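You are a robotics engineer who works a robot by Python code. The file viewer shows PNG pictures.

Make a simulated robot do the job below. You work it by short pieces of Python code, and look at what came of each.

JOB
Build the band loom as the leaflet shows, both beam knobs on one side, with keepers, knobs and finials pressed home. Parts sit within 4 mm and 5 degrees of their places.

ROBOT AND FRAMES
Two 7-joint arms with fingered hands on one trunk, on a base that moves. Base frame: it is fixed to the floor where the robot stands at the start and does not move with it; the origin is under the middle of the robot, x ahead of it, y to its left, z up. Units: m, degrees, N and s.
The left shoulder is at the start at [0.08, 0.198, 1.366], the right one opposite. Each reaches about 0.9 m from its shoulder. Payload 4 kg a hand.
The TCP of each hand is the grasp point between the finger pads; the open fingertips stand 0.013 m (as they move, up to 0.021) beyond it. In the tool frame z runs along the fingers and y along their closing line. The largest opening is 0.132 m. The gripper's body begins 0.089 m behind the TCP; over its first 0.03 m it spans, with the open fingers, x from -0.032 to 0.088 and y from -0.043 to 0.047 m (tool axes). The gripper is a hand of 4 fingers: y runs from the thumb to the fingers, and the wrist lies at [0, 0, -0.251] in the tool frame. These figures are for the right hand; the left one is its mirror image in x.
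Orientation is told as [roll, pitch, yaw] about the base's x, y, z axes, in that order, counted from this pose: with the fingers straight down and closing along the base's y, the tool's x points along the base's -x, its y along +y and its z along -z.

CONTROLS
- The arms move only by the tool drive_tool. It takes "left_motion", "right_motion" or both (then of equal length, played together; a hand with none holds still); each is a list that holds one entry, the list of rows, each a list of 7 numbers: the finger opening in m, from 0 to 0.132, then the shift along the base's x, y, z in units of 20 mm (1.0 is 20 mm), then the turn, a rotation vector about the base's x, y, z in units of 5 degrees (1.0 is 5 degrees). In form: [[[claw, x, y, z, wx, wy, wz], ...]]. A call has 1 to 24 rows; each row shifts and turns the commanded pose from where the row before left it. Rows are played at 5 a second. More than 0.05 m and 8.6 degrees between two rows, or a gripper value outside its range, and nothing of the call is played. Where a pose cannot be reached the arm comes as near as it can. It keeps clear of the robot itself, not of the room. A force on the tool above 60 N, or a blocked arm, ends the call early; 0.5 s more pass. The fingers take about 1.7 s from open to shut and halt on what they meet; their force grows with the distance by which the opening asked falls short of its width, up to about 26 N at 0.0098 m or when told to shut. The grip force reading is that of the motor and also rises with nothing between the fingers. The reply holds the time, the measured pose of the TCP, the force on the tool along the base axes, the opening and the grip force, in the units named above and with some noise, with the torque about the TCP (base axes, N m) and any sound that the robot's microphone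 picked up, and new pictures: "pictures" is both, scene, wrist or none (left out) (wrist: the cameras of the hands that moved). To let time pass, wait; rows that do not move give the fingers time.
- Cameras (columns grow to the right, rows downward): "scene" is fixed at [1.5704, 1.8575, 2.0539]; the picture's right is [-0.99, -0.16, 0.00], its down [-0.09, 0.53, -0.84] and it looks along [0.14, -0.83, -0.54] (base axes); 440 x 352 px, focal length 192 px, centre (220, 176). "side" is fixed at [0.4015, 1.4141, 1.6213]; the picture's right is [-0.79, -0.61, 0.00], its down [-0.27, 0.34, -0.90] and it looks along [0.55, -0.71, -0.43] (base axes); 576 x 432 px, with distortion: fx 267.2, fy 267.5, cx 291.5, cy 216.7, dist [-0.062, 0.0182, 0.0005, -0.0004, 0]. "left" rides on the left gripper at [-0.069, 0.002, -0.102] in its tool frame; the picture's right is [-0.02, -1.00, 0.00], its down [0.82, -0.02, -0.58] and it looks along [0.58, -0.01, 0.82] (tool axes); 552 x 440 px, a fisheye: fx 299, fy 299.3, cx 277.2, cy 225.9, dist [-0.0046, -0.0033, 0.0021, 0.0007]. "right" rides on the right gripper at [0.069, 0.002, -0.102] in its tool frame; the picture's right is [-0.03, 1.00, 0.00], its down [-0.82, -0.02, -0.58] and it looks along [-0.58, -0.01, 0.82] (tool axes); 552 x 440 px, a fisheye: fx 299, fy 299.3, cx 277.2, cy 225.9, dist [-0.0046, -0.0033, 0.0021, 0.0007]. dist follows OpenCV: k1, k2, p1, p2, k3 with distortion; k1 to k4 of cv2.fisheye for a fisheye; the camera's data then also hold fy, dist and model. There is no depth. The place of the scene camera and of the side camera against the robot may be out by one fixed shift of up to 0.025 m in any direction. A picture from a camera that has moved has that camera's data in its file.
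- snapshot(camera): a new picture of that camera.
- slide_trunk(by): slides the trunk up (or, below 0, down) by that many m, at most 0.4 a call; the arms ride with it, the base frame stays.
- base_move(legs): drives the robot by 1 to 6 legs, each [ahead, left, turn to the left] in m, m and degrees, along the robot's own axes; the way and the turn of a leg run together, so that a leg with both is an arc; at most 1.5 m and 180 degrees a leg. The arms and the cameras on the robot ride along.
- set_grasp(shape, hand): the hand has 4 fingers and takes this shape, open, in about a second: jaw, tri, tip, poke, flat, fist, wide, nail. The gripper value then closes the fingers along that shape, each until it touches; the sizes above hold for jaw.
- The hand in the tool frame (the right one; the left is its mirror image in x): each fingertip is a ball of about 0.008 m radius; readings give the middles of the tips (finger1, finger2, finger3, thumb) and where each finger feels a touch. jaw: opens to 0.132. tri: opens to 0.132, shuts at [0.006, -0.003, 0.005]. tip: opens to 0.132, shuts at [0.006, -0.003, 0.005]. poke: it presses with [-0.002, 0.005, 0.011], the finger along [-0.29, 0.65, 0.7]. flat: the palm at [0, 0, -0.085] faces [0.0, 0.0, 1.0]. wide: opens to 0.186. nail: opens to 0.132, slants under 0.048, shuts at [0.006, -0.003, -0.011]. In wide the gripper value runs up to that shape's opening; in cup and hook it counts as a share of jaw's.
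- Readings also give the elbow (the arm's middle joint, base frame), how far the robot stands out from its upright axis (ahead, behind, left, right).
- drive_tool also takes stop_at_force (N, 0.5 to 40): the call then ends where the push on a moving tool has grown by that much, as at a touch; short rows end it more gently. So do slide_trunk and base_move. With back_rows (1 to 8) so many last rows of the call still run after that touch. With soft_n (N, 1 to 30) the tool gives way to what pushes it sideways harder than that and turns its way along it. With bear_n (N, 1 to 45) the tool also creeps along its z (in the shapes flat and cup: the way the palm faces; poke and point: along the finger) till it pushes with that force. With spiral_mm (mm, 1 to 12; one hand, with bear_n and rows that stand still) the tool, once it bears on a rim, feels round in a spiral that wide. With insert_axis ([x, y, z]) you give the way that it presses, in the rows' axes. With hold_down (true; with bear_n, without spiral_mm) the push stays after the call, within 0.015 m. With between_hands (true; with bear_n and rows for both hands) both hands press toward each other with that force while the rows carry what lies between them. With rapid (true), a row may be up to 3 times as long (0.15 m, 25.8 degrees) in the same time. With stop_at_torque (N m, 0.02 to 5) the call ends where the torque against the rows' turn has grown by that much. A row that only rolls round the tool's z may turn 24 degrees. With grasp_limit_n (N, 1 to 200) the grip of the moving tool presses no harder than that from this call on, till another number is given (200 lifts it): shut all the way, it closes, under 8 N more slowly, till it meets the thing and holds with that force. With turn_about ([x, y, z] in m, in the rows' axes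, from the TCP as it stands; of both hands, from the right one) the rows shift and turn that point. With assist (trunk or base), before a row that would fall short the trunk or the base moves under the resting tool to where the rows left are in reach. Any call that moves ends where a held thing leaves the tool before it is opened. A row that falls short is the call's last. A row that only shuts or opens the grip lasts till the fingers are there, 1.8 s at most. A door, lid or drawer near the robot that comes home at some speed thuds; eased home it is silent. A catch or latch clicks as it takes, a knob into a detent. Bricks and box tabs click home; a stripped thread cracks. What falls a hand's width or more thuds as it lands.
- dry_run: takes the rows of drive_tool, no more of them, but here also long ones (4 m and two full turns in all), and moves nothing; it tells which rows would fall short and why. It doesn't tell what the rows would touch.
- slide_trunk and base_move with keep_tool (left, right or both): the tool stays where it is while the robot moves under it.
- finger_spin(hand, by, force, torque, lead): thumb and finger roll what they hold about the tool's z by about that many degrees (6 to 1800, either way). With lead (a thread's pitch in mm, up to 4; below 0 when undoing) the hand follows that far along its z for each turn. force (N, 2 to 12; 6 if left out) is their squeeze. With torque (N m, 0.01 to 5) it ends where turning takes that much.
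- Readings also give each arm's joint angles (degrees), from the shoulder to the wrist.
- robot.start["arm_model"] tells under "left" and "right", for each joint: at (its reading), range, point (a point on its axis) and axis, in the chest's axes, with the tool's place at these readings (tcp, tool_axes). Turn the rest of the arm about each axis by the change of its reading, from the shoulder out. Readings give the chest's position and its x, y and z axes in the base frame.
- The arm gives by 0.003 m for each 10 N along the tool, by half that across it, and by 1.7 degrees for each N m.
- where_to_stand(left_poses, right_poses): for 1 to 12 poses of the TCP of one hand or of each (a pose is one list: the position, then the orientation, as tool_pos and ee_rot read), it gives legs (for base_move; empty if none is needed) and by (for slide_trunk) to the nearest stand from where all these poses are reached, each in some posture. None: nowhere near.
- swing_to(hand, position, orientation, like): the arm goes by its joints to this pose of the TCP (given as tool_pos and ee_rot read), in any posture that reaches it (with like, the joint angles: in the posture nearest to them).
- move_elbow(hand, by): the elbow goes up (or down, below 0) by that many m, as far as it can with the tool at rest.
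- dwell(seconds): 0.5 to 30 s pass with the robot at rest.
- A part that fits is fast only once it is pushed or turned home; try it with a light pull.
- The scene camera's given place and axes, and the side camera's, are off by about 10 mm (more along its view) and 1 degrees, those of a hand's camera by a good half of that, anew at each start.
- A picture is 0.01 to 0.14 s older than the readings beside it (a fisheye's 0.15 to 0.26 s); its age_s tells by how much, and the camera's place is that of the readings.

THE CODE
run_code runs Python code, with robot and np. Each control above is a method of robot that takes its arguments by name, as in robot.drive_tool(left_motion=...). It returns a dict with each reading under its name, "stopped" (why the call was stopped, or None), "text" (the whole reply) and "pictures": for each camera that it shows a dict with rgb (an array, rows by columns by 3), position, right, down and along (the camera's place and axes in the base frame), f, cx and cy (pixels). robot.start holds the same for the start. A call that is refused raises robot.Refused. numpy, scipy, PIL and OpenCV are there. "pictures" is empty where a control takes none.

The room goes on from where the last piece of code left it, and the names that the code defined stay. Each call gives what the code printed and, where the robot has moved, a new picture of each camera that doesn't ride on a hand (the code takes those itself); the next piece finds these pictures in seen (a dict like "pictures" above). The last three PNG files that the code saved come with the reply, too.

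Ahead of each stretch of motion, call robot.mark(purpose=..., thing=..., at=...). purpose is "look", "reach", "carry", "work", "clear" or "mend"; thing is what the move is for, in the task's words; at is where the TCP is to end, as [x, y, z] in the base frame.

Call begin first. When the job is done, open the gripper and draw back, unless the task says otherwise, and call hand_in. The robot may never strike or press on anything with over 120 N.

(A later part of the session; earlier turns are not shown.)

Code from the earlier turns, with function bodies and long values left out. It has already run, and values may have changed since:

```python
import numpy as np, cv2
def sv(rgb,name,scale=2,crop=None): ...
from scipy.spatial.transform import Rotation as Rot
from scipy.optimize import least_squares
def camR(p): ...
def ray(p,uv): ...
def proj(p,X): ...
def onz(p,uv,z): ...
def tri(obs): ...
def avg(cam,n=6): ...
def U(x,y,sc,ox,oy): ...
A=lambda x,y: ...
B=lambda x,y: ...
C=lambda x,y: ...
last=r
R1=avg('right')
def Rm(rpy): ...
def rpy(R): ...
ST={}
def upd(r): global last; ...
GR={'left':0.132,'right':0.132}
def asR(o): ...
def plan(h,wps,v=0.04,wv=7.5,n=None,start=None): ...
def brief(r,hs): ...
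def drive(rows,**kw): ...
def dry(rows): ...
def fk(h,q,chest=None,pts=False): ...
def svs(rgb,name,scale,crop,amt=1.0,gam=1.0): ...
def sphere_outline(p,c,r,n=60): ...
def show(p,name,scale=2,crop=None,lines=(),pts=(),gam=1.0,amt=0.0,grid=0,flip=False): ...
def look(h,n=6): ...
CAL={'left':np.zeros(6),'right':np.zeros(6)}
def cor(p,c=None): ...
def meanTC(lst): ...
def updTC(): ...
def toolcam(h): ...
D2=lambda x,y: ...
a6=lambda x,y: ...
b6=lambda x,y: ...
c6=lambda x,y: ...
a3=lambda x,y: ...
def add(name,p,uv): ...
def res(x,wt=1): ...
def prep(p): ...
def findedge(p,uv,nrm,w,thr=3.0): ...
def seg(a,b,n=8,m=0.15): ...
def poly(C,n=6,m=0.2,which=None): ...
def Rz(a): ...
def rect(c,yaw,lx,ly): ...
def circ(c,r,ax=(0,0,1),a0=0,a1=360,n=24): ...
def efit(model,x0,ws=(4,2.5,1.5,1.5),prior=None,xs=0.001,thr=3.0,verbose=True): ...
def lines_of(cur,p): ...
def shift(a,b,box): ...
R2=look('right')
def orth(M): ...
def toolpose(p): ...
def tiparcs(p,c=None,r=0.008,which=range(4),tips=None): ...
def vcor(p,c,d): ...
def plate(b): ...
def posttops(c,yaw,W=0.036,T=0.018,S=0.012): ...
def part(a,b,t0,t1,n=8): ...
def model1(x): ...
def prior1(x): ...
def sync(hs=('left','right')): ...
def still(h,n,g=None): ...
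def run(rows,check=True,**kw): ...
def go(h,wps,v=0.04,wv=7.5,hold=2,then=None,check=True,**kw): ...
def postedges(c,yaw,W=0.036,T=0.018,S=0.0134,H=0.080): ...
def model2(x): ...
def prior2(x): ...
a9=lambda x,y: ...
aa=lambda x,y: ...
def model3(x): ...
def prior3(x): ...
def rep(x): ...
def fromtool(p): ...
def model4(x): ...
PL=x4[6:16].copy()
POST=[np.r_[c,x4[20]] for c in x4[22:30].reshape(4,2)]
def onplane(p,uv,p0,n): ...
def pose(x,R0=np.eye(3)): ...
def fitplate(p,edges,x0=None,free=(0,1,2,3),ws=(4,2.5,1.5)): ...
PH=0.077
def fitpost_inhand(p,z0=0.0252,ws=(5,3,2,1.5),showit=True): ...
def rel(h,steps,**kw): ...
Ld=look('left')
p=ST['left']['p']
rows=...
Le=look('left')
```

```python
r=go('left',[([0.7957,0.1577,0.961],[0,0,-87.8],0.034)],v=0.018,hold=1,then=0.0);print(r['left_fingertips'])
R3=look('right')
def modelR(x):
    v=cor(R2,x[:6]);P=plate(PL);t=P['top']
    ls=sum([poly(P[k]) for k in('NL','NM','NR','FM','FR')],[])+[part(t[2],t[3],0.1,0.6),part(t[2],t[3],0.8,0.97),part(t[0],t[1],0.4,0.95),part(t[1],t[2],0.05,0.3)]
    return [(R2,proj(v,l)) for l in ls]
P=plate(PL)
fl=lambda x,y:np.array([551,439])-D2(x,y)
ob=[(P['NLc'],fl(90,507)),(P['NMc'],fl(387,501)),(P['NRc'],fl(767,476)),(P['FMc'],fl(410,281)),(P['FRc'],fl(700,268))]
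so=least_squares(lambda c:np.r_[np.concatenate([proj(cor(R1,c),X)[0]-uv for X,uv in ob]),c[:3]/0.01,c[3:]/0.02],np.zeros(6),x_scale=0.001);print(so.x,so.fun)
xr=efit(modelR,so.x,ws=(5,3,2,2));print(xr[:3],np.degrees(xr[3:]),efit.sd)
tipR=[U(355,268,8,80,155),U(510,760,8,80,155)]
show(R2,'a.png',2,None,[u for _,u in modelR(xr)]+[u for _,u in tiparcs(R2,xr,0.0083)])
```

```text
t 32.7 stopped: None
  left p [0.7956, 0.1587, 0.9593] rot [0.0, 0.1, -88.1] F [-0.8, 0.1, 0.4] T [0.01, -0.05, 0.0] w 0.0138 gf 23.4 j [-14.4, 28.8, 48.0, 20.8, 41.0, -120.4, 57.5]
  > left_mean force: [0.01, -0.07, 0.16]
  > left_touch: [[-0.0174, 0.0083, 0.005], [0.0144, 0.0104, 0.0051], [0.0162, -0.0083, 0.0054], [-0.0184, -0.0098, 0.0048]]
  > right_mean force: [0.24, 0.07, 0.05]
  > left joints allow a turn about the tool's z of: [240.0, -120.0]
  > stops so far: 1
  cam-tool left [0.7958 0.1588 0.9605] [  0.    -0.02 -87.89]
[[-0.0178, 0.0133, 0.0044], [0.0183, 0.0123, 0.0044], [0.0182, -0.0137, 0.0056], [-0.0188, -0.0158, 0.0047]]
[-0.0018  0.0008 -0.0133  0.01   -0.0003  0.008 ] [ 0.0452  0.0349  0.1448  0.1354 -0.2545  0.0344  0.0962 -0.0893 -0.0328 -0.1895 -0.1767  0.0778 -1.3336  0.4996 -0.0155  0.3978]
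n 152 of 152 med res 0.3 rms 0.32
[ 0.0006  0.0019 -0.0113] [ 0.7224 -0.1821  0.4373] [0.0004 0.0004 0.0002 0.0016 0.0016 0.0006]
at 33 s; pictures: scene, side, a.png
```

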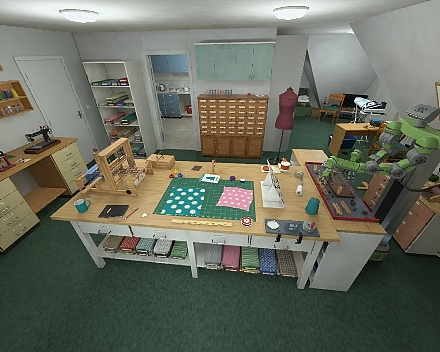

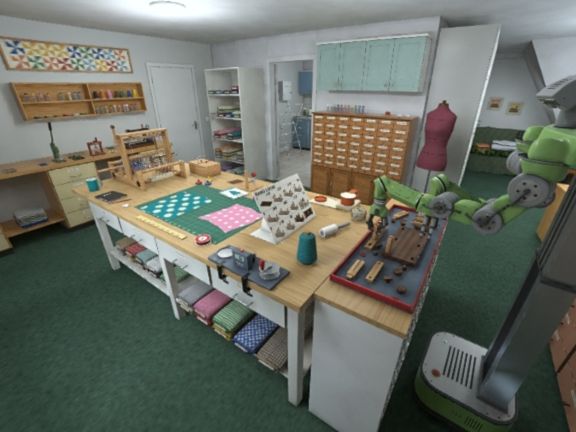

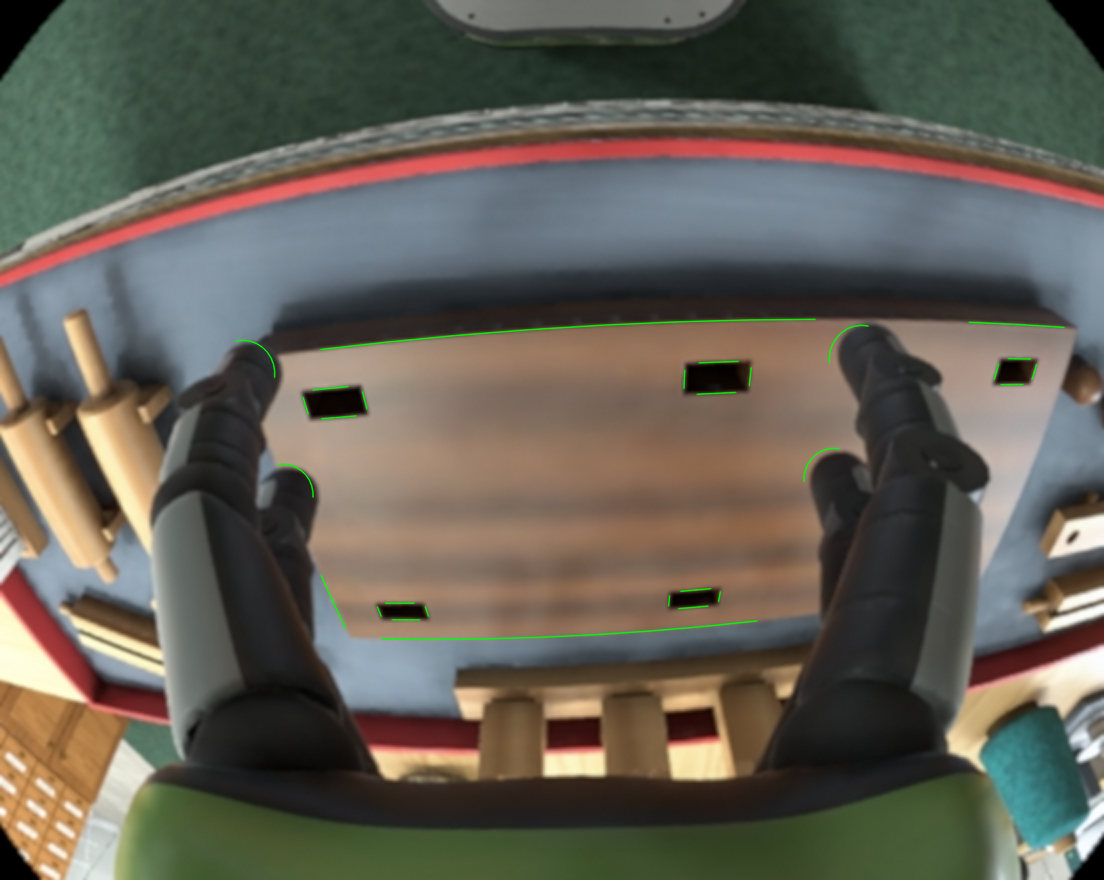

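```python
def modelR2(x):
    v=vcor(R2,x[:6],np.r_[x[6:9],0,0,0]);P=plate(PL);t=P['top']
    ls=sum([poly(P[k]) for k in('NL','NM','NR','FM','FR')],[])+[part(t[2],t[3],0.1,0.6),part(t[2],t[3],0.8,0.97),part(t[0],t[1],0.4,0.95),part(t[1],t[2],0.05,0.3)]
    return [(R2,proj(v,l)) for l in ls]+tiparcs(R2,x[:6],0.0083)
xr=efit(modelR2,np.r_[xr[:6],0,0,0],ws=(6,4,3,2,2));print(xr[:3],np.degrees(xr[3:6]),xr[6:],R2['tp']-toolpose(R2)[0])
CAL['right']=xr[:6].copy()
def both(wl,wr,v=0.03,wv=7.5,hold=2):
    n=max(len(plan('left',wl,v,wv)),len(plan('right',wr,v,wv)))
    while True:
        a=plan('left',wl,v,wv,n=n);b=plan('right',wr,v,wv,n=n)
        if len(a)==len(b): break
        n=max(len(a),len(b))
    return {'left':a+still('left',hold,a[-1][0]),'right':b+still('right',hold,b[-1][0])}
def trace(rows,h):
    a=np.array(rows[h]); return ST[h]['p']+np.cumsum(a[:,1:4],0)*0.02
p=ST['left']['p']
wl=[(p+[0,0,0.028],),(p+[-0.02,0.002,0.048],),([0.68,0.168,1.01],),([0.605,0.205,1.01],),([0.5738,0.248,0.998],[0,0,-87.9])]
wr=[([0.59,-0.01,1.03],[0,0,15],0.10),([0.68,-0.04,1.04],[0,0,55],0.065),([0.77,-0.015,1.035],[0,0,85],0.045),([0.801,0.018,1.01],[0,0,92.2],0.045)]
rows=both(wl,wr,v=0.026);print(len(rows['left']),dry(rows));print(np.c_[trace(rows,'left'),trace(rows,'right')])
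```

```text
n 191 of 192 med res 0.28 rms 0.48
[-0.0012  0.0013 -0.011 ] [ 0.7709 -0.2041  0.446 ] [0.0005 0.0019 0.0008] [0.0019 0.0017 0.0009]
20 every row is in reach
[[ 0.7958  0.1588  0.9722  0.5608  0.0363  0.9954]
 [ 0.7958  0.1588  0.9845  0.567   0.0221  1.0069]
 [ 0.7921  0.1592  0.9973  0.5747  0.0078  1.0183]
 [ 0.7783  0.1606  1.008   0.584  -0.0047  1.0272]
 [ 0.7637  0.1618  1.0089  0.5949 -0.0133  1.0313]
 [ 0.7464  0.1628  1.0094  0.6078 -0.0209  1.034 ]
 [ 0.727   0.1639  1.0097  0.6226 -0.0279  1.0364]
 [ 0.7067  0.1653  1.0099  0.6389 -0.0338  1.0382]
 [ 0.6869  0.1671  1.01    0.6564 -0.0379  1.0394]
 [ 0.6684  0.1704  1.01    0.6747 -0.0399  1.04  ]
 [ 0.6499  0.177   1.01    0.6942 -0.039   1.0399]
 [ 0.6324  0.1859  1.01    0.7159 -0.0349  1.0392]
 [ 0.6169  0.1958  1.01    0.7375 -0.0286  1.0381]
 [ 0.6043  0.2056  1.01    0.7568 -0.0213  1.0365]
 [ 0.594   0.2161  1.0084  0.7721 -0.0138  1.0346]
 [ 0.5855  0.2273  1.0051  0.7841 -0.0039  1.0282]
 [ 0.5789  0.2382  1.0013  0.7936  0.0074  1.0188]
 [ 0.5738  0.248   0.998   0.801   0.018   1.01  ]
 [ 0.5738  0.248   0.998   0.801   0.018   1.01  ]
 [ 0.5738  0.248   0.998   0.801   0.018   1.01  ]]
at 33 s; pictures: scene, side
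```

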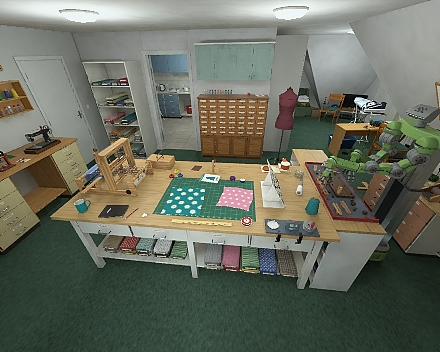

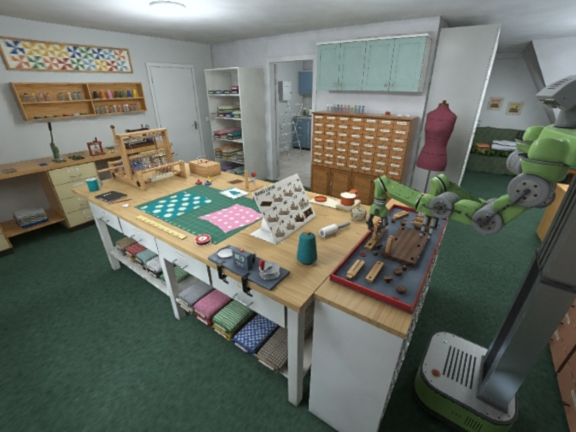

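```python
robot.mark(purpose='carry',thing='second forked post',at=[0.5738,0.248,0.966])
r=run(rows)
Lf=look('left');R4=look('right');show(Lf,'l.png');show(R4,'r.png')
```

```text
t 37.9 stopped: None
  left p [0.5748, 0.2473, 0.9988] rot [0.0, 0.1, -88.1] F [0.9, -0.8, -1.0] T [0.0, 0.01, 0.02] w 0.0132 gf 25.4 j [-9.0, -45.0, 95.3, 65.4, 66.5, -155.6, 77.4]
  right p [0.8005, 0.0195, 1.01] rot [0.0, 0.0, 92.2] F [0.2, 0.1, -0.3] T [0.02, 0.01, -0.01] w 0.0452 gf 0.1 j [-12.0, 29.9, 55.9, 17.7, 133.0, 130.2, -37.1]
  > left_mean force: [-0.03, -0.19, -0.36]
  > left_touch: [[-0.0181, 0.0091, 0.005], -, -, [-0.0194, -0.0089, 0.0037]]
  > right_mean force: [-0.08, -0.13, -0.07]
  > left joints allow a turn about the tool's z of: [250.0, -100.0]
  > right joints allow a turn about the tool's z of: [230.0, -140.0]
  > stops so far: 1
  cam-tool left [0.5737 0.247  0.9989] [  0.01   0.04 -87.92]
  cam-tool right [0.7998 0.0205 1.0104] [ 0.19 -0.15 92.01]
at 38 s; pictures: scene, side, l.png, r.png
```

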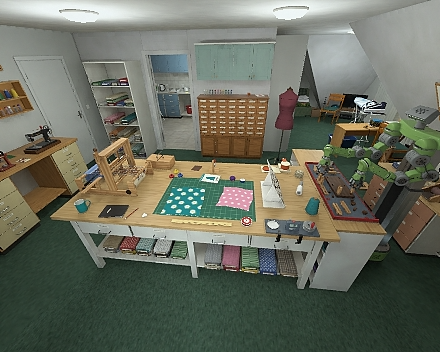

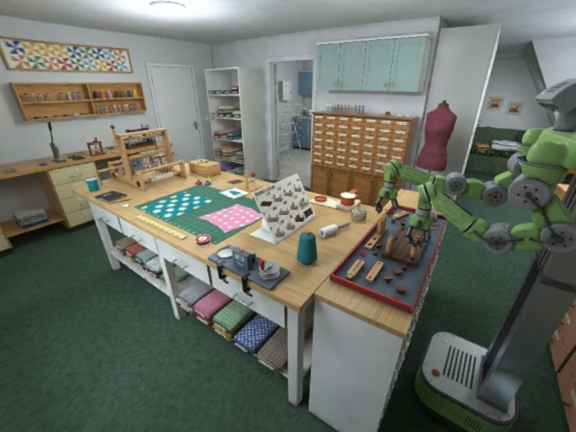

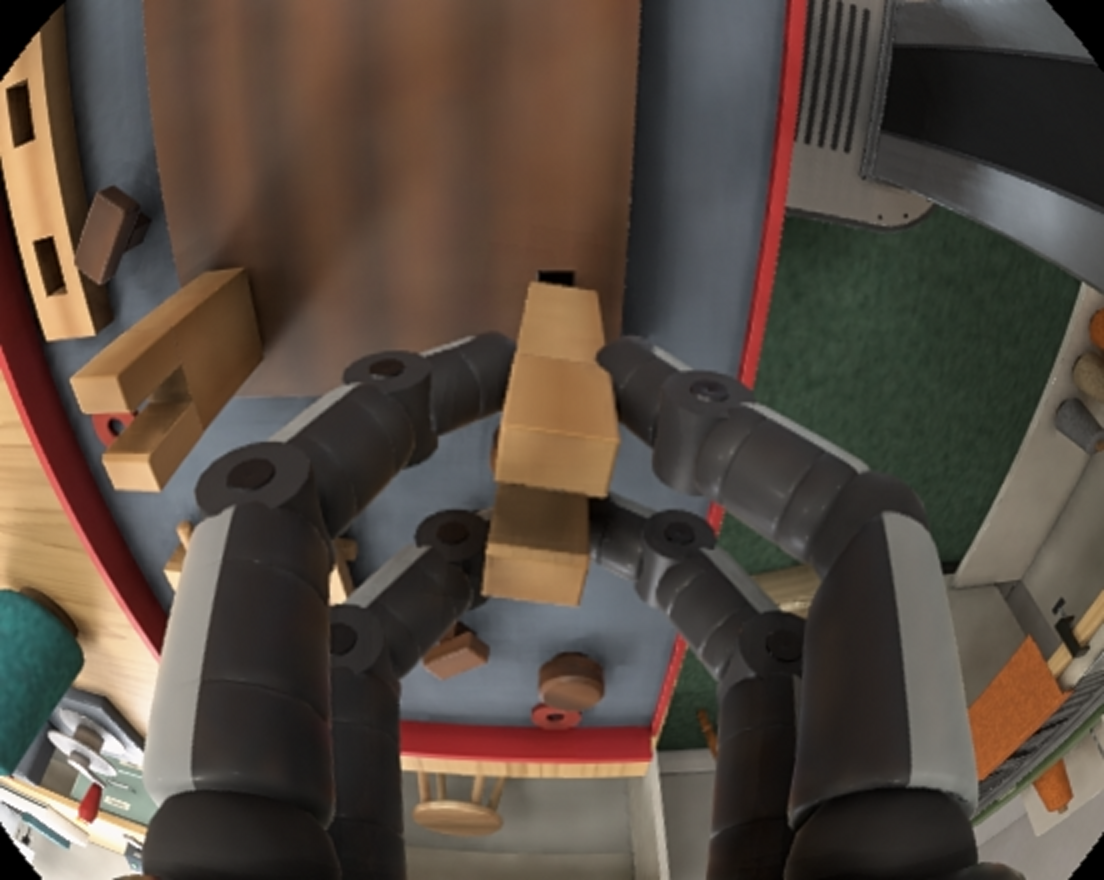

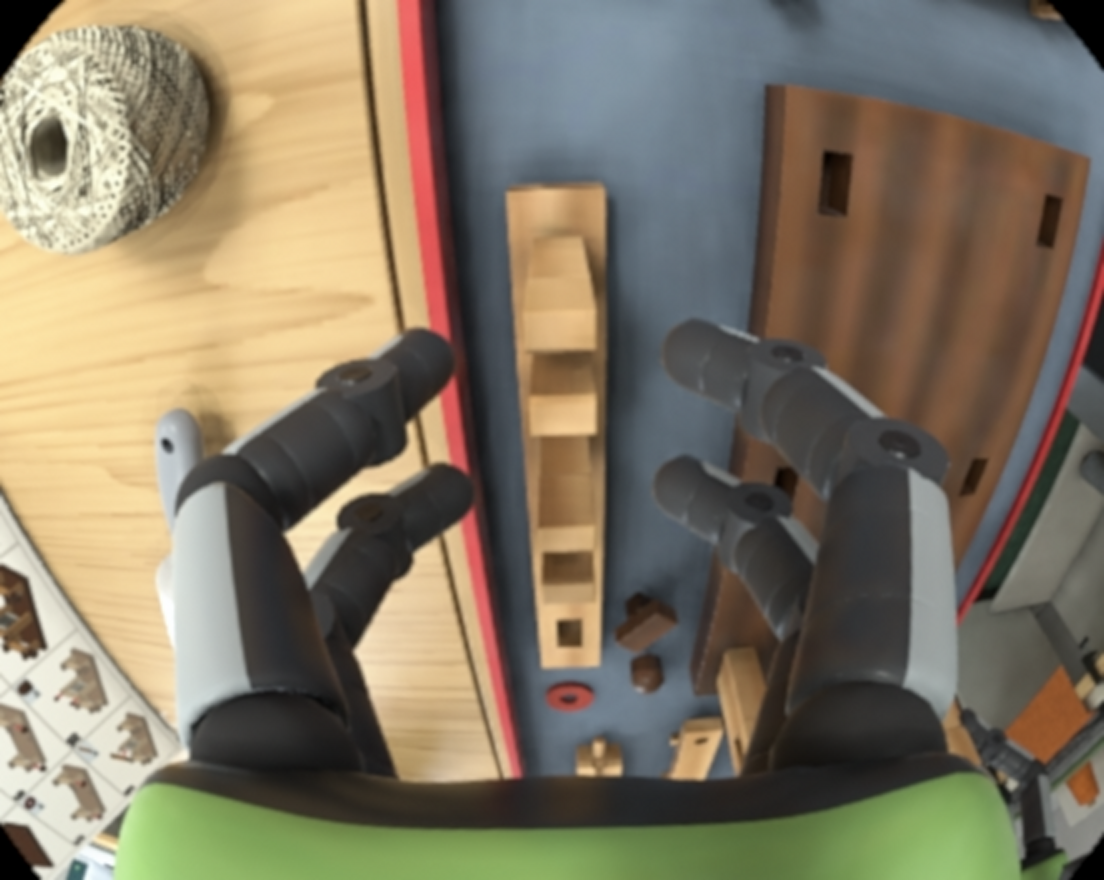

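```python
print(last['left_fingertips'])
b,cur=fitplate(Lf,[('NL',(1,)),(0,0.17,0.4),(2,0.6,0.9),(3,0.8,0.93)],free=(0,1,3),x0=np.r_[PL[:2],0.9134,PL[3:]])
print(plate(b)['NLc'],onz(cor(Lf),[D2(539,271),D2(575,271)],0.9134))
show(Lf,'b.png',6,(200,120,360,330),amt=0.6)
```

```text
[[-0.0183, 0.0133, 0.0046], [0.0181, 0.0018, 0.0008], [0.0176, -0.0081, 0.0033], [-0.0181, -0.0141, 0.0034]]
n 29 of 30 med res 0.18 rms 0.32
plate [0.6371 0.1084 0.9134 0.0214] d [ 0.5854 -0.5307 -0.6893 -0.0462] sd [0.2057 0.1491 1.2446]
[0.5739 0.2462 0.9134] [[0.5799 0.2344 0.9134]
 [0.5684 0.2337 0.9134]]
at 38 s; pictures: b.png
```

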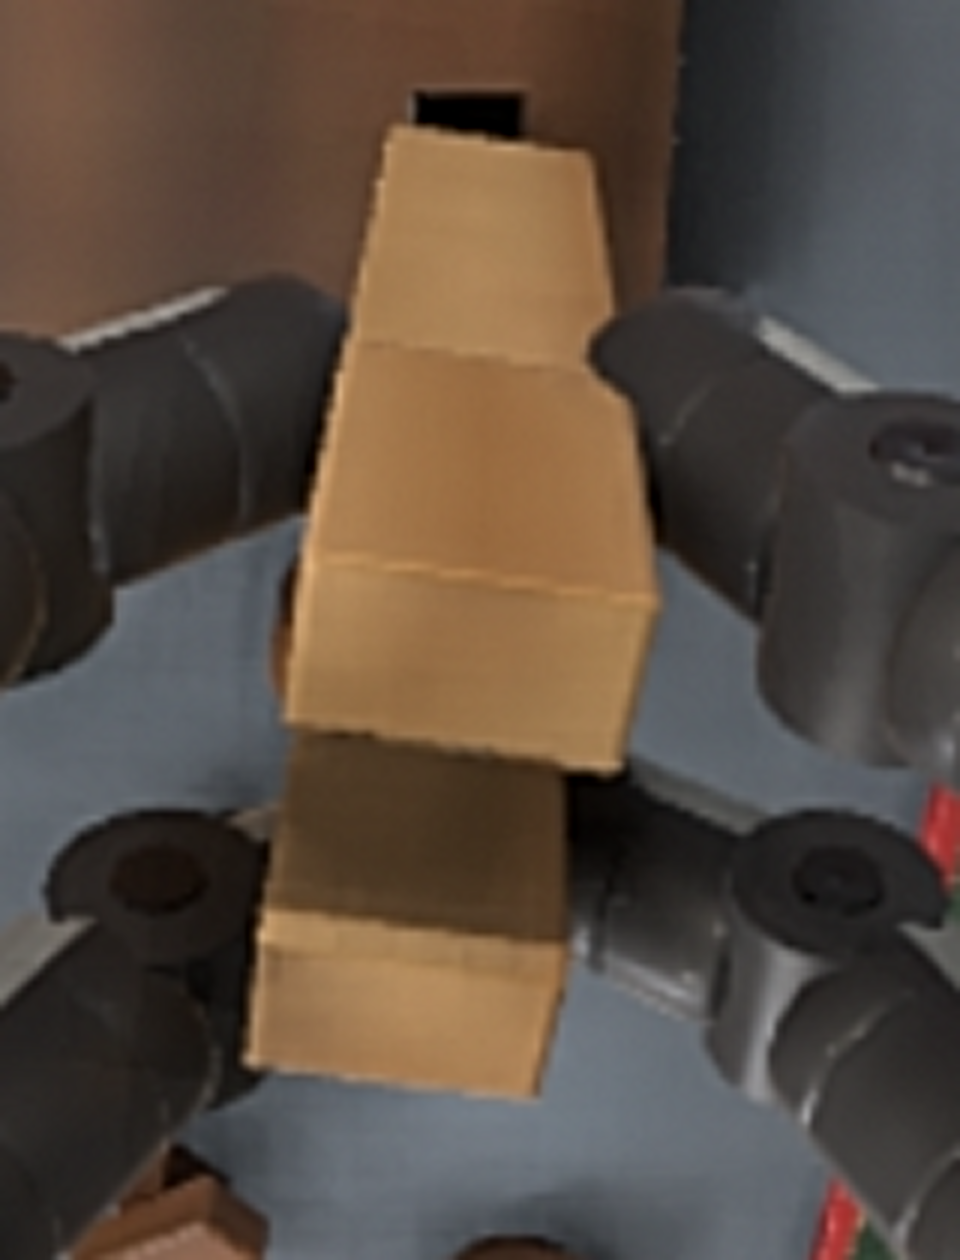

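```python
def fitpost_inhand(p,z0=0.0252,ws=(3,2,1.5),pts=None,showit=True):
    v=cor(p); tp,Rt=toolpose(p); sg=np.sign((v['position']-tp)[1])
    yaw0=rpy(Rt)[2]; yaw0=yaw0+90 if yaw0<0 else yaw0-90
    W,T,S=0.018,0.009,0.0067; y=sg*W
    def m(x):
        f=pose(x,Rz(yaw0))
        ls=[seg([-T,y,-PH],[T,y,-PH],8)]
        for a in(-T,T): ls+=[seg([a,y,-PH],[a,y,-0.052],6,0.1),seg([a,y,-0.013],[a,y,0],4),seg([a,y,0],[a,sg*S,0],3,0.25),seg([a,-y,0],[a,-sg*S,0],4,0.25)]
        ls+=[seg([-T,-y,0],[T,-y,0],8)]
        return [(p,proj(v,f(l))) for l in ls]
    x0=np.r_[tp+[0,0,z0],0,0,0];zz=x0[2]
    if pts is not None:
        X=[[T,y,-PH],[-T,y,-PH],[T,y,0],[-T,y,0],[T,-y,0],[-T,-y,0]]
        so=least_squares(lambda x:(proj(v,pose(x,Rz(yaw0))(X))-pts).ravel(),x0,x_scale=0.001);x0=so.x;print(so.fun.round(1))
    x=efit(m,x0,ws=ws,prior=lambda x:np.r_[x[3:]/0.2,(x[2]-zz)/0.003])
    f=pose(x,Rz(yaw0)); print('top',x[:3],'rot',np.degrees(x[3:]).round(2),'yaw0',yaw0,'sd',np.degrees(efit.sd[3:]).round(2),'tenon',f([0,0,-PH-0.018]),'tcp',tp)
    if showit: show(p,'a.png',4,(200,110,360,330),[u for _,u in m(x)])
    return x,f,Rot.from_rotvec(x[3:6]).as_matrix()@Rz(yaw0)
g=lambda x,y:U(x,y,6,200,120)
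xp,fp_,Rp=fitpost_inhand(Lf,pts=np.array([g(389,126),g(591,151),g(302,550),g(660,600),g(246,1062),g(538,1098)]))
```

```text
[-0.  -0.4 -0.   0.4 -0.2  0.1  0.1 -0.   0.1  0.  -0.  -0.1]
n 54 of 50 med res 0.2 rms 0.44
top [0.5765 0.2409 1.0249] rot [ 2.92  1.48 -7.26] yaw0 2.084901100361776 sd [0.24 0.11 0.22] tenon [0.5743 0.2459 0.9301] tcp [0.5737 0.247  0.9989]
at 38 s; pictures: a.png
```

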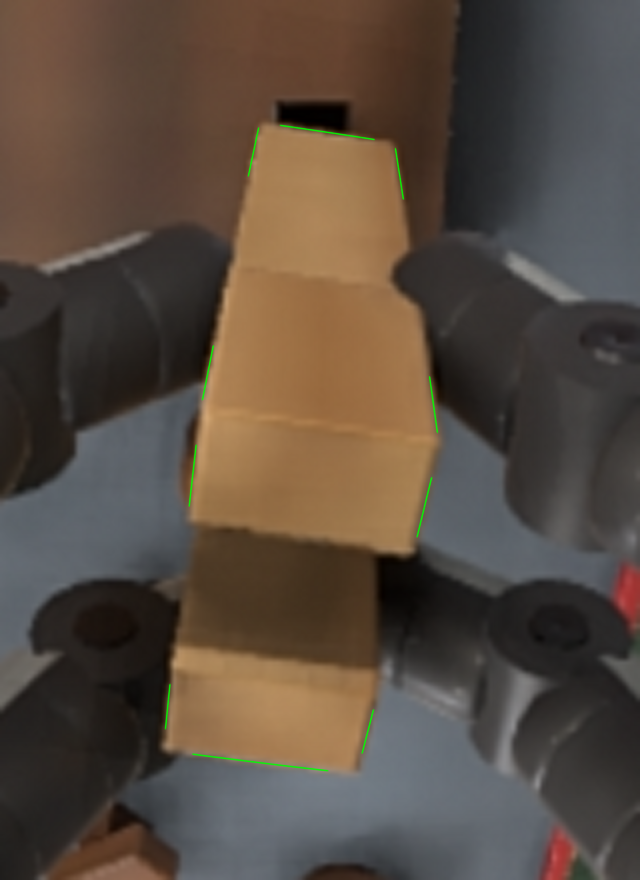

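```python
def tooltarget(h,pt,Ro,pt_t,Ro_t):
    D=Ro_t@Ro.T; return np.array(pt_t)+D@(ST[h]['p']-pt), D@ST[h]['R']
ten=fp_([0,0,-PH-0.018]); tgt=tooltarget('left',ten,Rp,[0.5739,0.2462,0.922],Rz(2.15));print(tgt[0],rpy(tgt[1]))
r=go('left',[tgt],v=0.006,wv=2.5,hold=3);print(r['left_fingertips'])
Lg=look('left')
def carrypts(p0,p1,X): 
    a,Ra=toolpose(p0);b_,Rb=toolpose(p1); return (np.array(X)-a)@Ra@Rb.T+b_
PX=lambda sg:[[0.009,sg*0.018,-PH],[-0.009,sg*0.018,-PH],[0.009,sg*0.018,0],[-0.009,sg*0.018,0],[0.009,-sg*0.018,0],[-0.009,-sg*0.018,0]]
xp,fp_,Rp=fitpost_inhand(Lg,pts=proj(cor(Lg),carrypts(Lf,Lg,fp_(PX(-1)))),ws=(5,3,2,1.5))
show(Lg,'l.png')
```

```text
[0.5712 0.2505 0.9906] [  1.1962  -3.0036 -80.6226]
t 39.5 stopped: None
  left p [0.5715, 0.2505, 0.9901] rot [0.9, -2.8, -80.4] F [0.0, 0.9, 0.5] T [-0.04, 0.01, -0.01] w 0.0132 gf 26.3 j [-6.3, -46.9, 93.1, 70.3, 67.0, -152.8, 81.2]
  > left_mean force: [-0.09, -0.45, -0.43]
  > left_touch: [[-0.0182, 0.0087, 0.0042], -, -, [-0.0184, -0.0097, 0.0036]]
  > right_mean force: [0.03, -0.24, 0.16]
  > left joints allow a turn about the tool's z of: [260.0, -90.0]
  > stops so far: 1
  cam-tool left [0.5701 0.2525 0.9911] [  0.96  -2.96 -80.3 ]
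[[-0.0183, 0.0133, 0.0046], [0.0181, 0.0018, 0.0008], [0.0176, -0.0081, 0.0033], [-0.0181, -0.0141, 0.0034]]
[-0.  0. -0.  0. -0. -0.  0.  0.  0. -0.  0.  0.]
n 54 of 50 med res 0.17 rms 0.4
top [0.573  0.2478 1.0174] rot [ 0.25  0.31 -7.31] yaw0 9.696547099487262 sd [0.23 0.11 0.23] tenon [0.5725 0.2483 0.9224] tcp [0.5701 0.2525 0.9911]
at 40 s; pictures: scene, side, a.png, l.png
```

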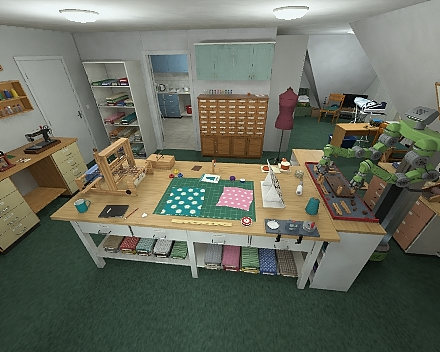

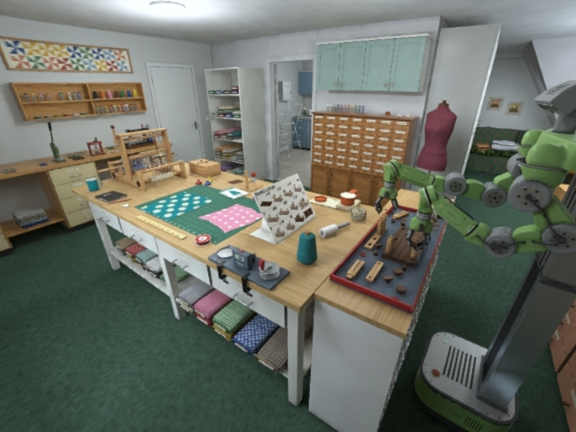

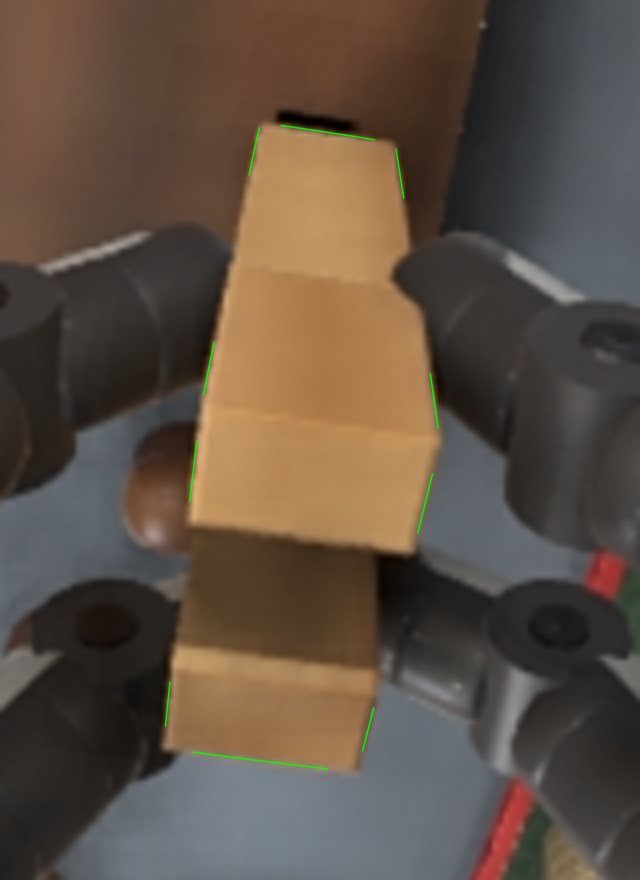

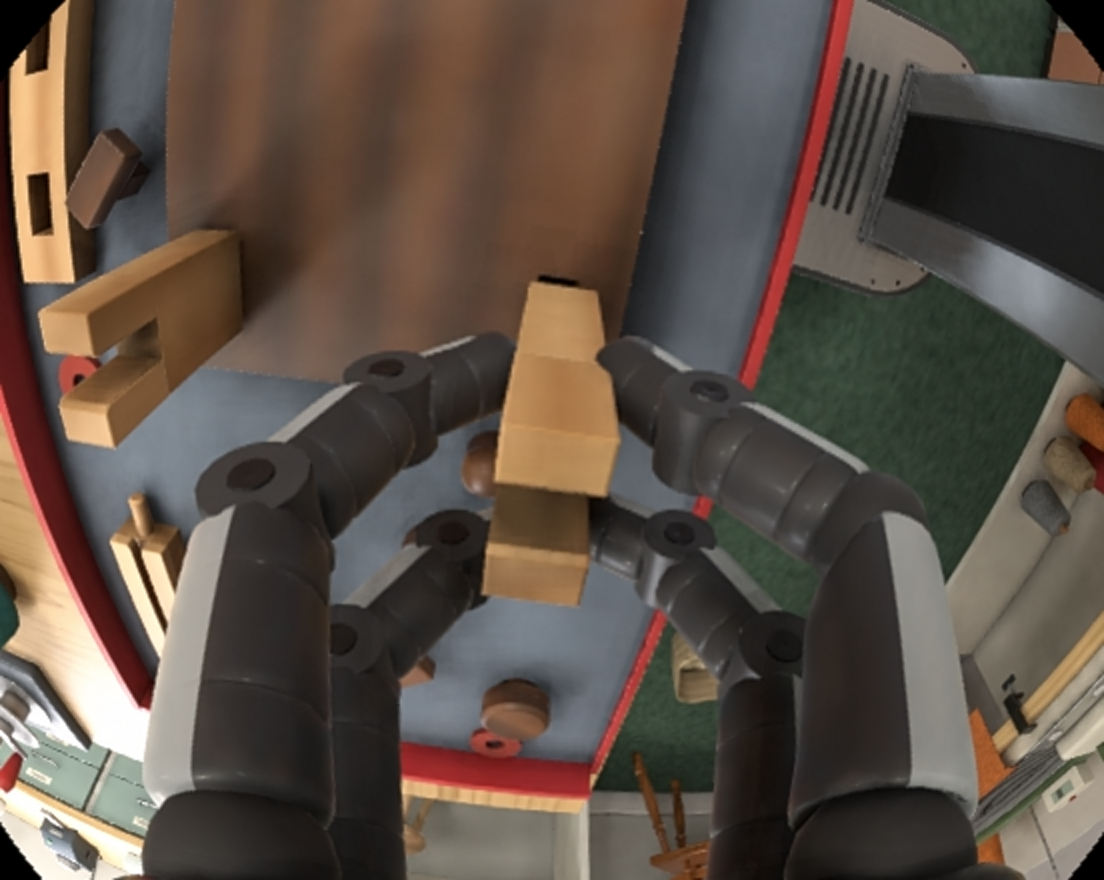

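```python
b,cur=fitplate(Lg,[('NL',(1,)),(0,0.2,0.4),(2,0.62,0.9),(3,0.72,0.93)],free=(0,1,3),x0=np.r_[PL[:2],0.9134,PL[3:]])
ten=fp_([0,0,-PH-0.018]); d=plate(b)['NLc']-ten; print(d)
if np.abs(d[:2]).max()<0.003:
    sh=xp[2]-PH-0.9134; print(sh)
    r=rel('left',[(d[0],d[1],-0.002,(-0.2,-0.3,-0.2)),(0,0,-0.002)]+[(0,0,-0.0035)]*7,stop_at_force=5)
    Lh=look('left');show(Lh,'a.png',4,(170,40,400,340),amt=0.5);print(ST['left']['p']-toolpose(Lg)[0])
```

```text
n 28 of 30 med res 0.15 rms 0.35
plate [0.6367 0.1103 0.9134 0.0231] d [ 0.173   1.3933 -0.6893  1.6643] sd [0.2239 0.1264 1.1466]
[ 0.0006 -0.0004 -0.009 ]
0.02702155157056163
t 41.2 stopped: stopped in row 6 (left hand): the force on the tool changed by as much as was asked; the commanded pose now lies on the row's line, as far along as the tool got
  left p [0.5715, 0.2514, 0.9807] rot [1.3, -3.4, -80.9] F [-1.1, 0.5, 0.0] T [-0.02, 0.02, -0.03] w 0.0132 gf 26.0 j [-6.1, -46.0, 90.3, 71.9, 65.6, -150.7, 78.9]
  > left_touch: [[-0.0175, 0.0091, 0.0057], -, -, [-0.0186, -0.0093, 0.0037]]
  > left joints allow a turn about the tool's z of: [260.0, -90.0]
  > stops so far: 1
  > stopped in row 6 (left hand): the force on the tool changed by as much as was asked; the commanded pose now lies on the row's line, as far along as the tool got
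  cam-tool left [0.5719 0.25   0.9819] [  1.29  -3.48 -80.89]
[ 0.0018 -0.0025 -0.0092]
at 41 s; pictures: scene, side, a.png
```

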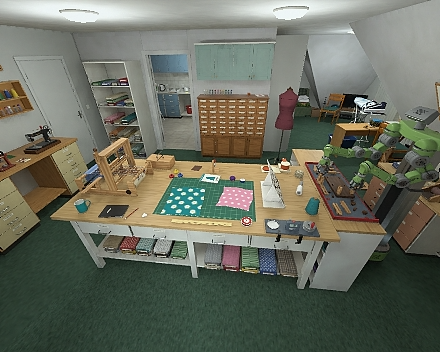

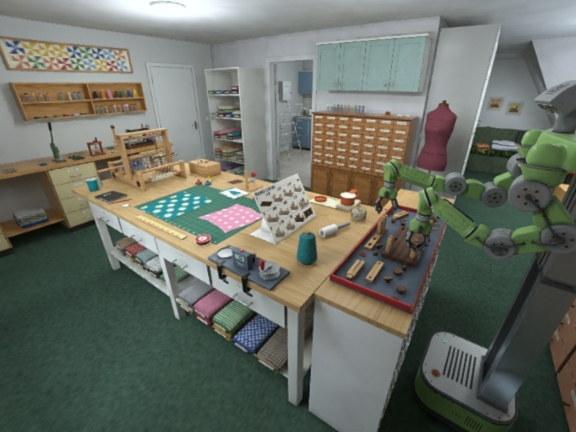

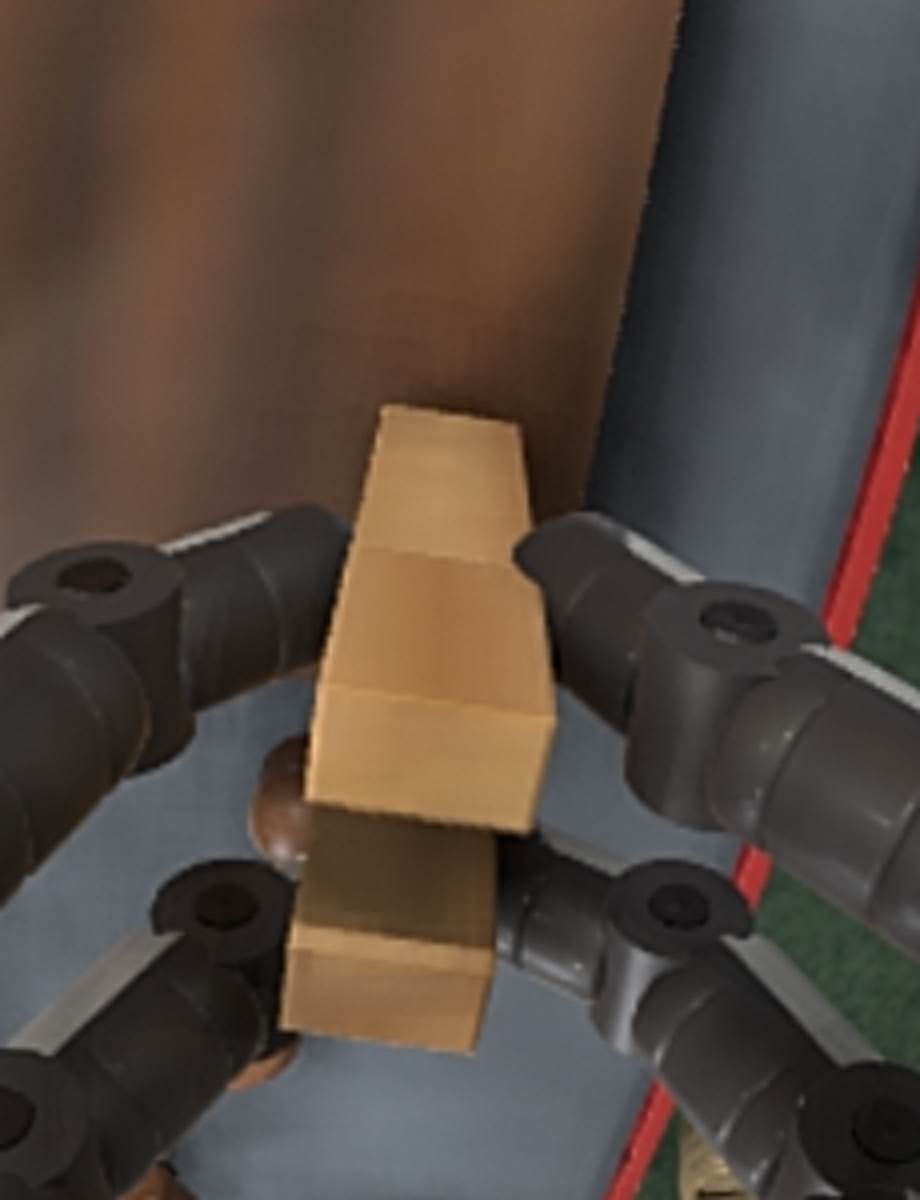

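```python
b,cur=fitplate(Lh,[(0,0.2,0.38),(2,0.64,0.9),(3,0.7,0.9)],free=(0,1,3),x0=np.r_[PL[:2],0.9134,PL[3:]],ws=(5,3,2,1.5))
xp,fp_,Rp=fitpost_inhand(Lh,pts=proj(cor(Lh),carrypts(Lg,Lh,fp_(PX(-1)))),ws=(5,3,2,1.5))
ten=fp_([0,0,-PH-0.018]); d=plate(b)['NLc']-ten; print(d)
show(Lh,'l.png',2,None,[u for _,u in cur])
```

```text
n 22 of 24 med res 0.15 rms 0.2
plate [0.6363 0.1084 0.9134 0.0199] d [-0.2112 -0.5308 -0.6893 -1.5177] sd [0.3978 0.247  2.4524]
[ 0. -0.  0.  0.  0. -0.  0.  0.  0. -0.  0.  0.]
n 54 of 50 med res 0.16 rms 0.37
top [0.5749 0.2454 1.0086] rot [-0.08  0.47 -7.41] yaw0 9.112871746357456 sd [0.22 0.1  0.22] tenon [0.5741 0.2453 0.9136] tcp [0.5719 0.25   0.9819]
[-0.0006  0.001  -0.0002]
at 41 s; pictures: a.png, l.png
```

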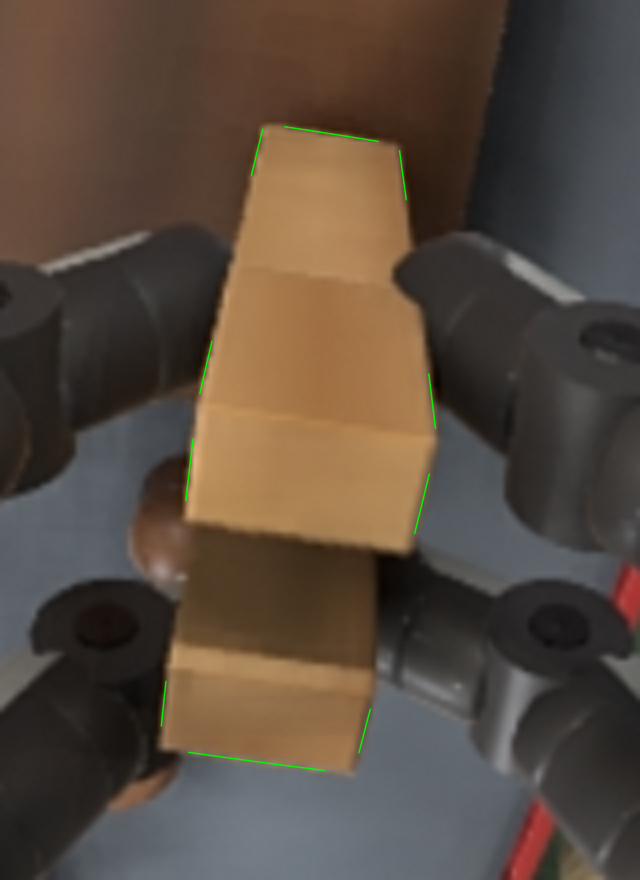

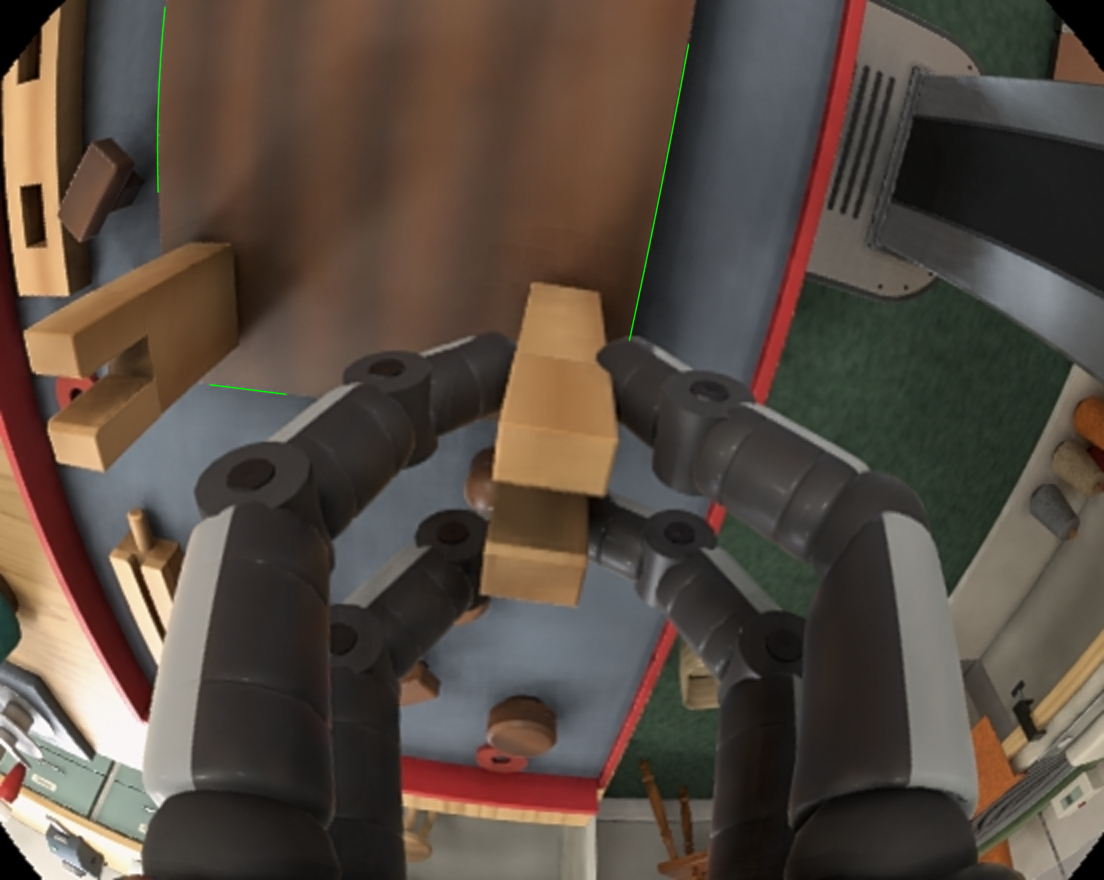

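```python
r=rel('left',[(-0.0003,0.0006,0.0008,(0,0,0.2)),(-0.0002,0.0005,0.0,(0,0,0.2)),(0,0,-0.0015),(0,0,-0.002)]+[(0,0,-0.0035)]*5,stop_at_force=4)
Li=look('left');print(ST['left']['p']-toolpose(Lg)[0])
b,cur=fitplate(Li,[(0,0.2,0.38),(2,0.64,0.9),(3,0.7,0.9)],free=(0,1,3),x0=np.r_[PL[:2],0.9134,PL[3:]],ws=(5,3,2,1.5))
xp,fp_,Rp=fitpost_inhand(Li,pts=proj(cor(Li),carrypts(Lh,Li,fp_(PX(-1)))),ws=(5,3,2,1.5))
ten=fp_([0,0,-PH-0.018]); d=plate(b)['NLc']-ten; print(d)
```

```text
t 43.7 stopped: stopped in row 9 (left hand): the force on the tool changed by as much as was asked; the commanded pose now lies on the row's line, as far along as the tool got
  left p [0.5717, 0.2523, 0.9643] rot [1.1, -3.4, -80.4] F [0.6, -0.5, 0.7] T [-0.03, 0.03, -0.02] w 0.0132 gf 26.1 j [-5.9, -44.8, 86.2, 73.3, 62.9, -147.4, 76.4]
  > left_touch: [[-0.0174, 0.0096, 0.0057], -, -, [-0.0189, -0.0097, 0.0043]]
  > left joints allow a turn about the tool's z of: [260.0, -100.0]
  > stops so far: 1
  > stopped in row 9 (left hand): the force on the tool changed by as much as was asked; the commanded pose now lies on the row's line, as far along as the tool got
  cam-tool left [0.5716 0.2511 0.9653] [  1.31  -3.57 -80.35]
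[ 0.0015 -0.0014 -0.0258]
n 22 of 24 med res 0.11 rms 0.14
plate [0.6367 0.1083 0.9134 0.0215] d [ 0.1138 -0.6589 -0.6893  0.0765] sd [0.316  0.2165 2.0228]
[ 0.  0.  0.  0.  0.  0.  0.  0. -0.  0.  0.  0.]
n 54 of 50 med res 0.13 rms 0.37
top [0.5746 0.2467 0.9919] rot [-0.5   0.57 -7.49] yaw0 9.647243153204442 sd [0.22 0.1  0.22] tenon [0.5736 0.2459 0.8969] tcp [0.5716 0.2511 0.9653]
[-0.0002  0.0001  0.0165]
at 44 s; pictures: scene, side, a.png
```

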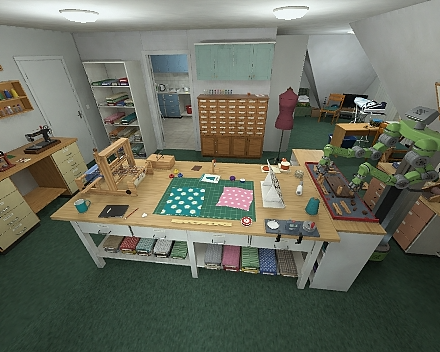

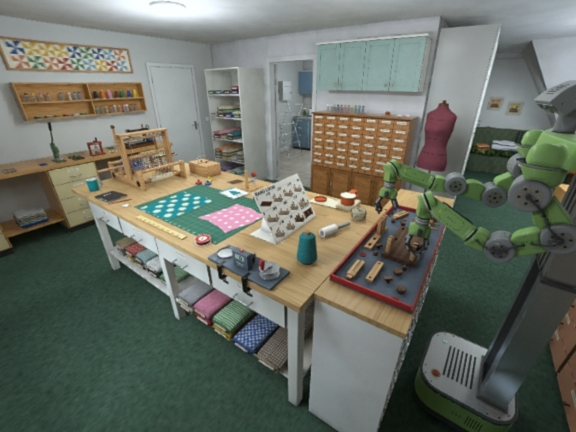

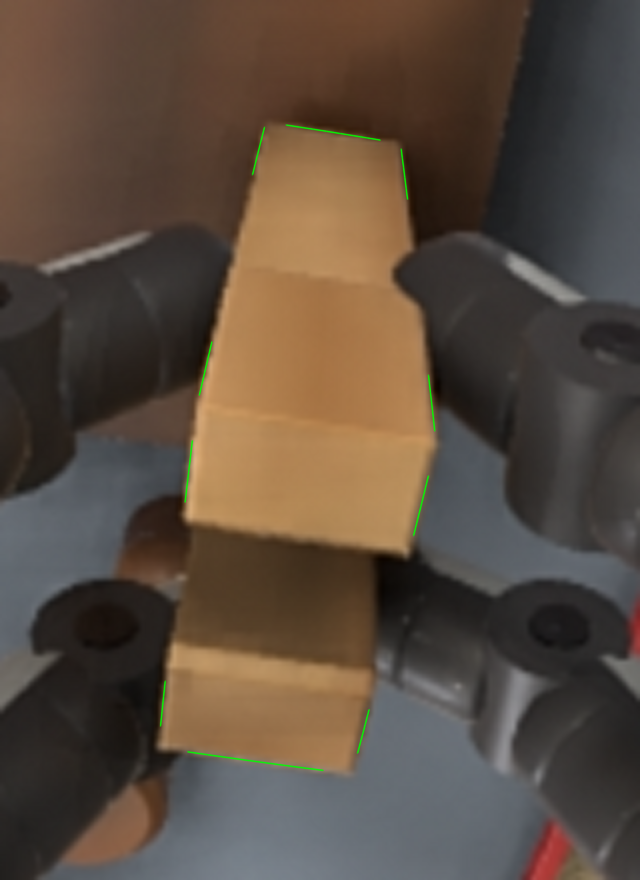

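```python
R4=look('right')
b,cur=fitplate(R4,[('FR',(0,1,2,3)),('NR',(0,1,2,3)),('NM',(0,1,2,3)),(0,0.85,0.97),(1,0.05,0.95),(2,0.03,0.5)],ws=(6,4,3,2,2))
print(R4['tp']-toolpose(R4)[0])
show(R4,'a.png',6,(235,80,325,320),[proj(cor(R4),np.r_[t,t[:1]]) for c in POST[2:4] for t in posttops(c,2.2,S=0.0134)],amt=1.0)
show(R4,'b.png',2,None,[u for _,u in cur]+[u for _,u in tiparcs(R4,None,0.0083)])
```

```text
n 96 of 96 med res 0.15 rms 0.25
plate [0.6351 0.1075 0.9133 0.0222] d [-1.4266 -1.4251 -0.7811  0.7598] sd [0.2159 0.0875 0.2072 0.6584]
[ 0.0019  0.0011 -0.0004]
at 44 s; pictures: a.png, b.png
```

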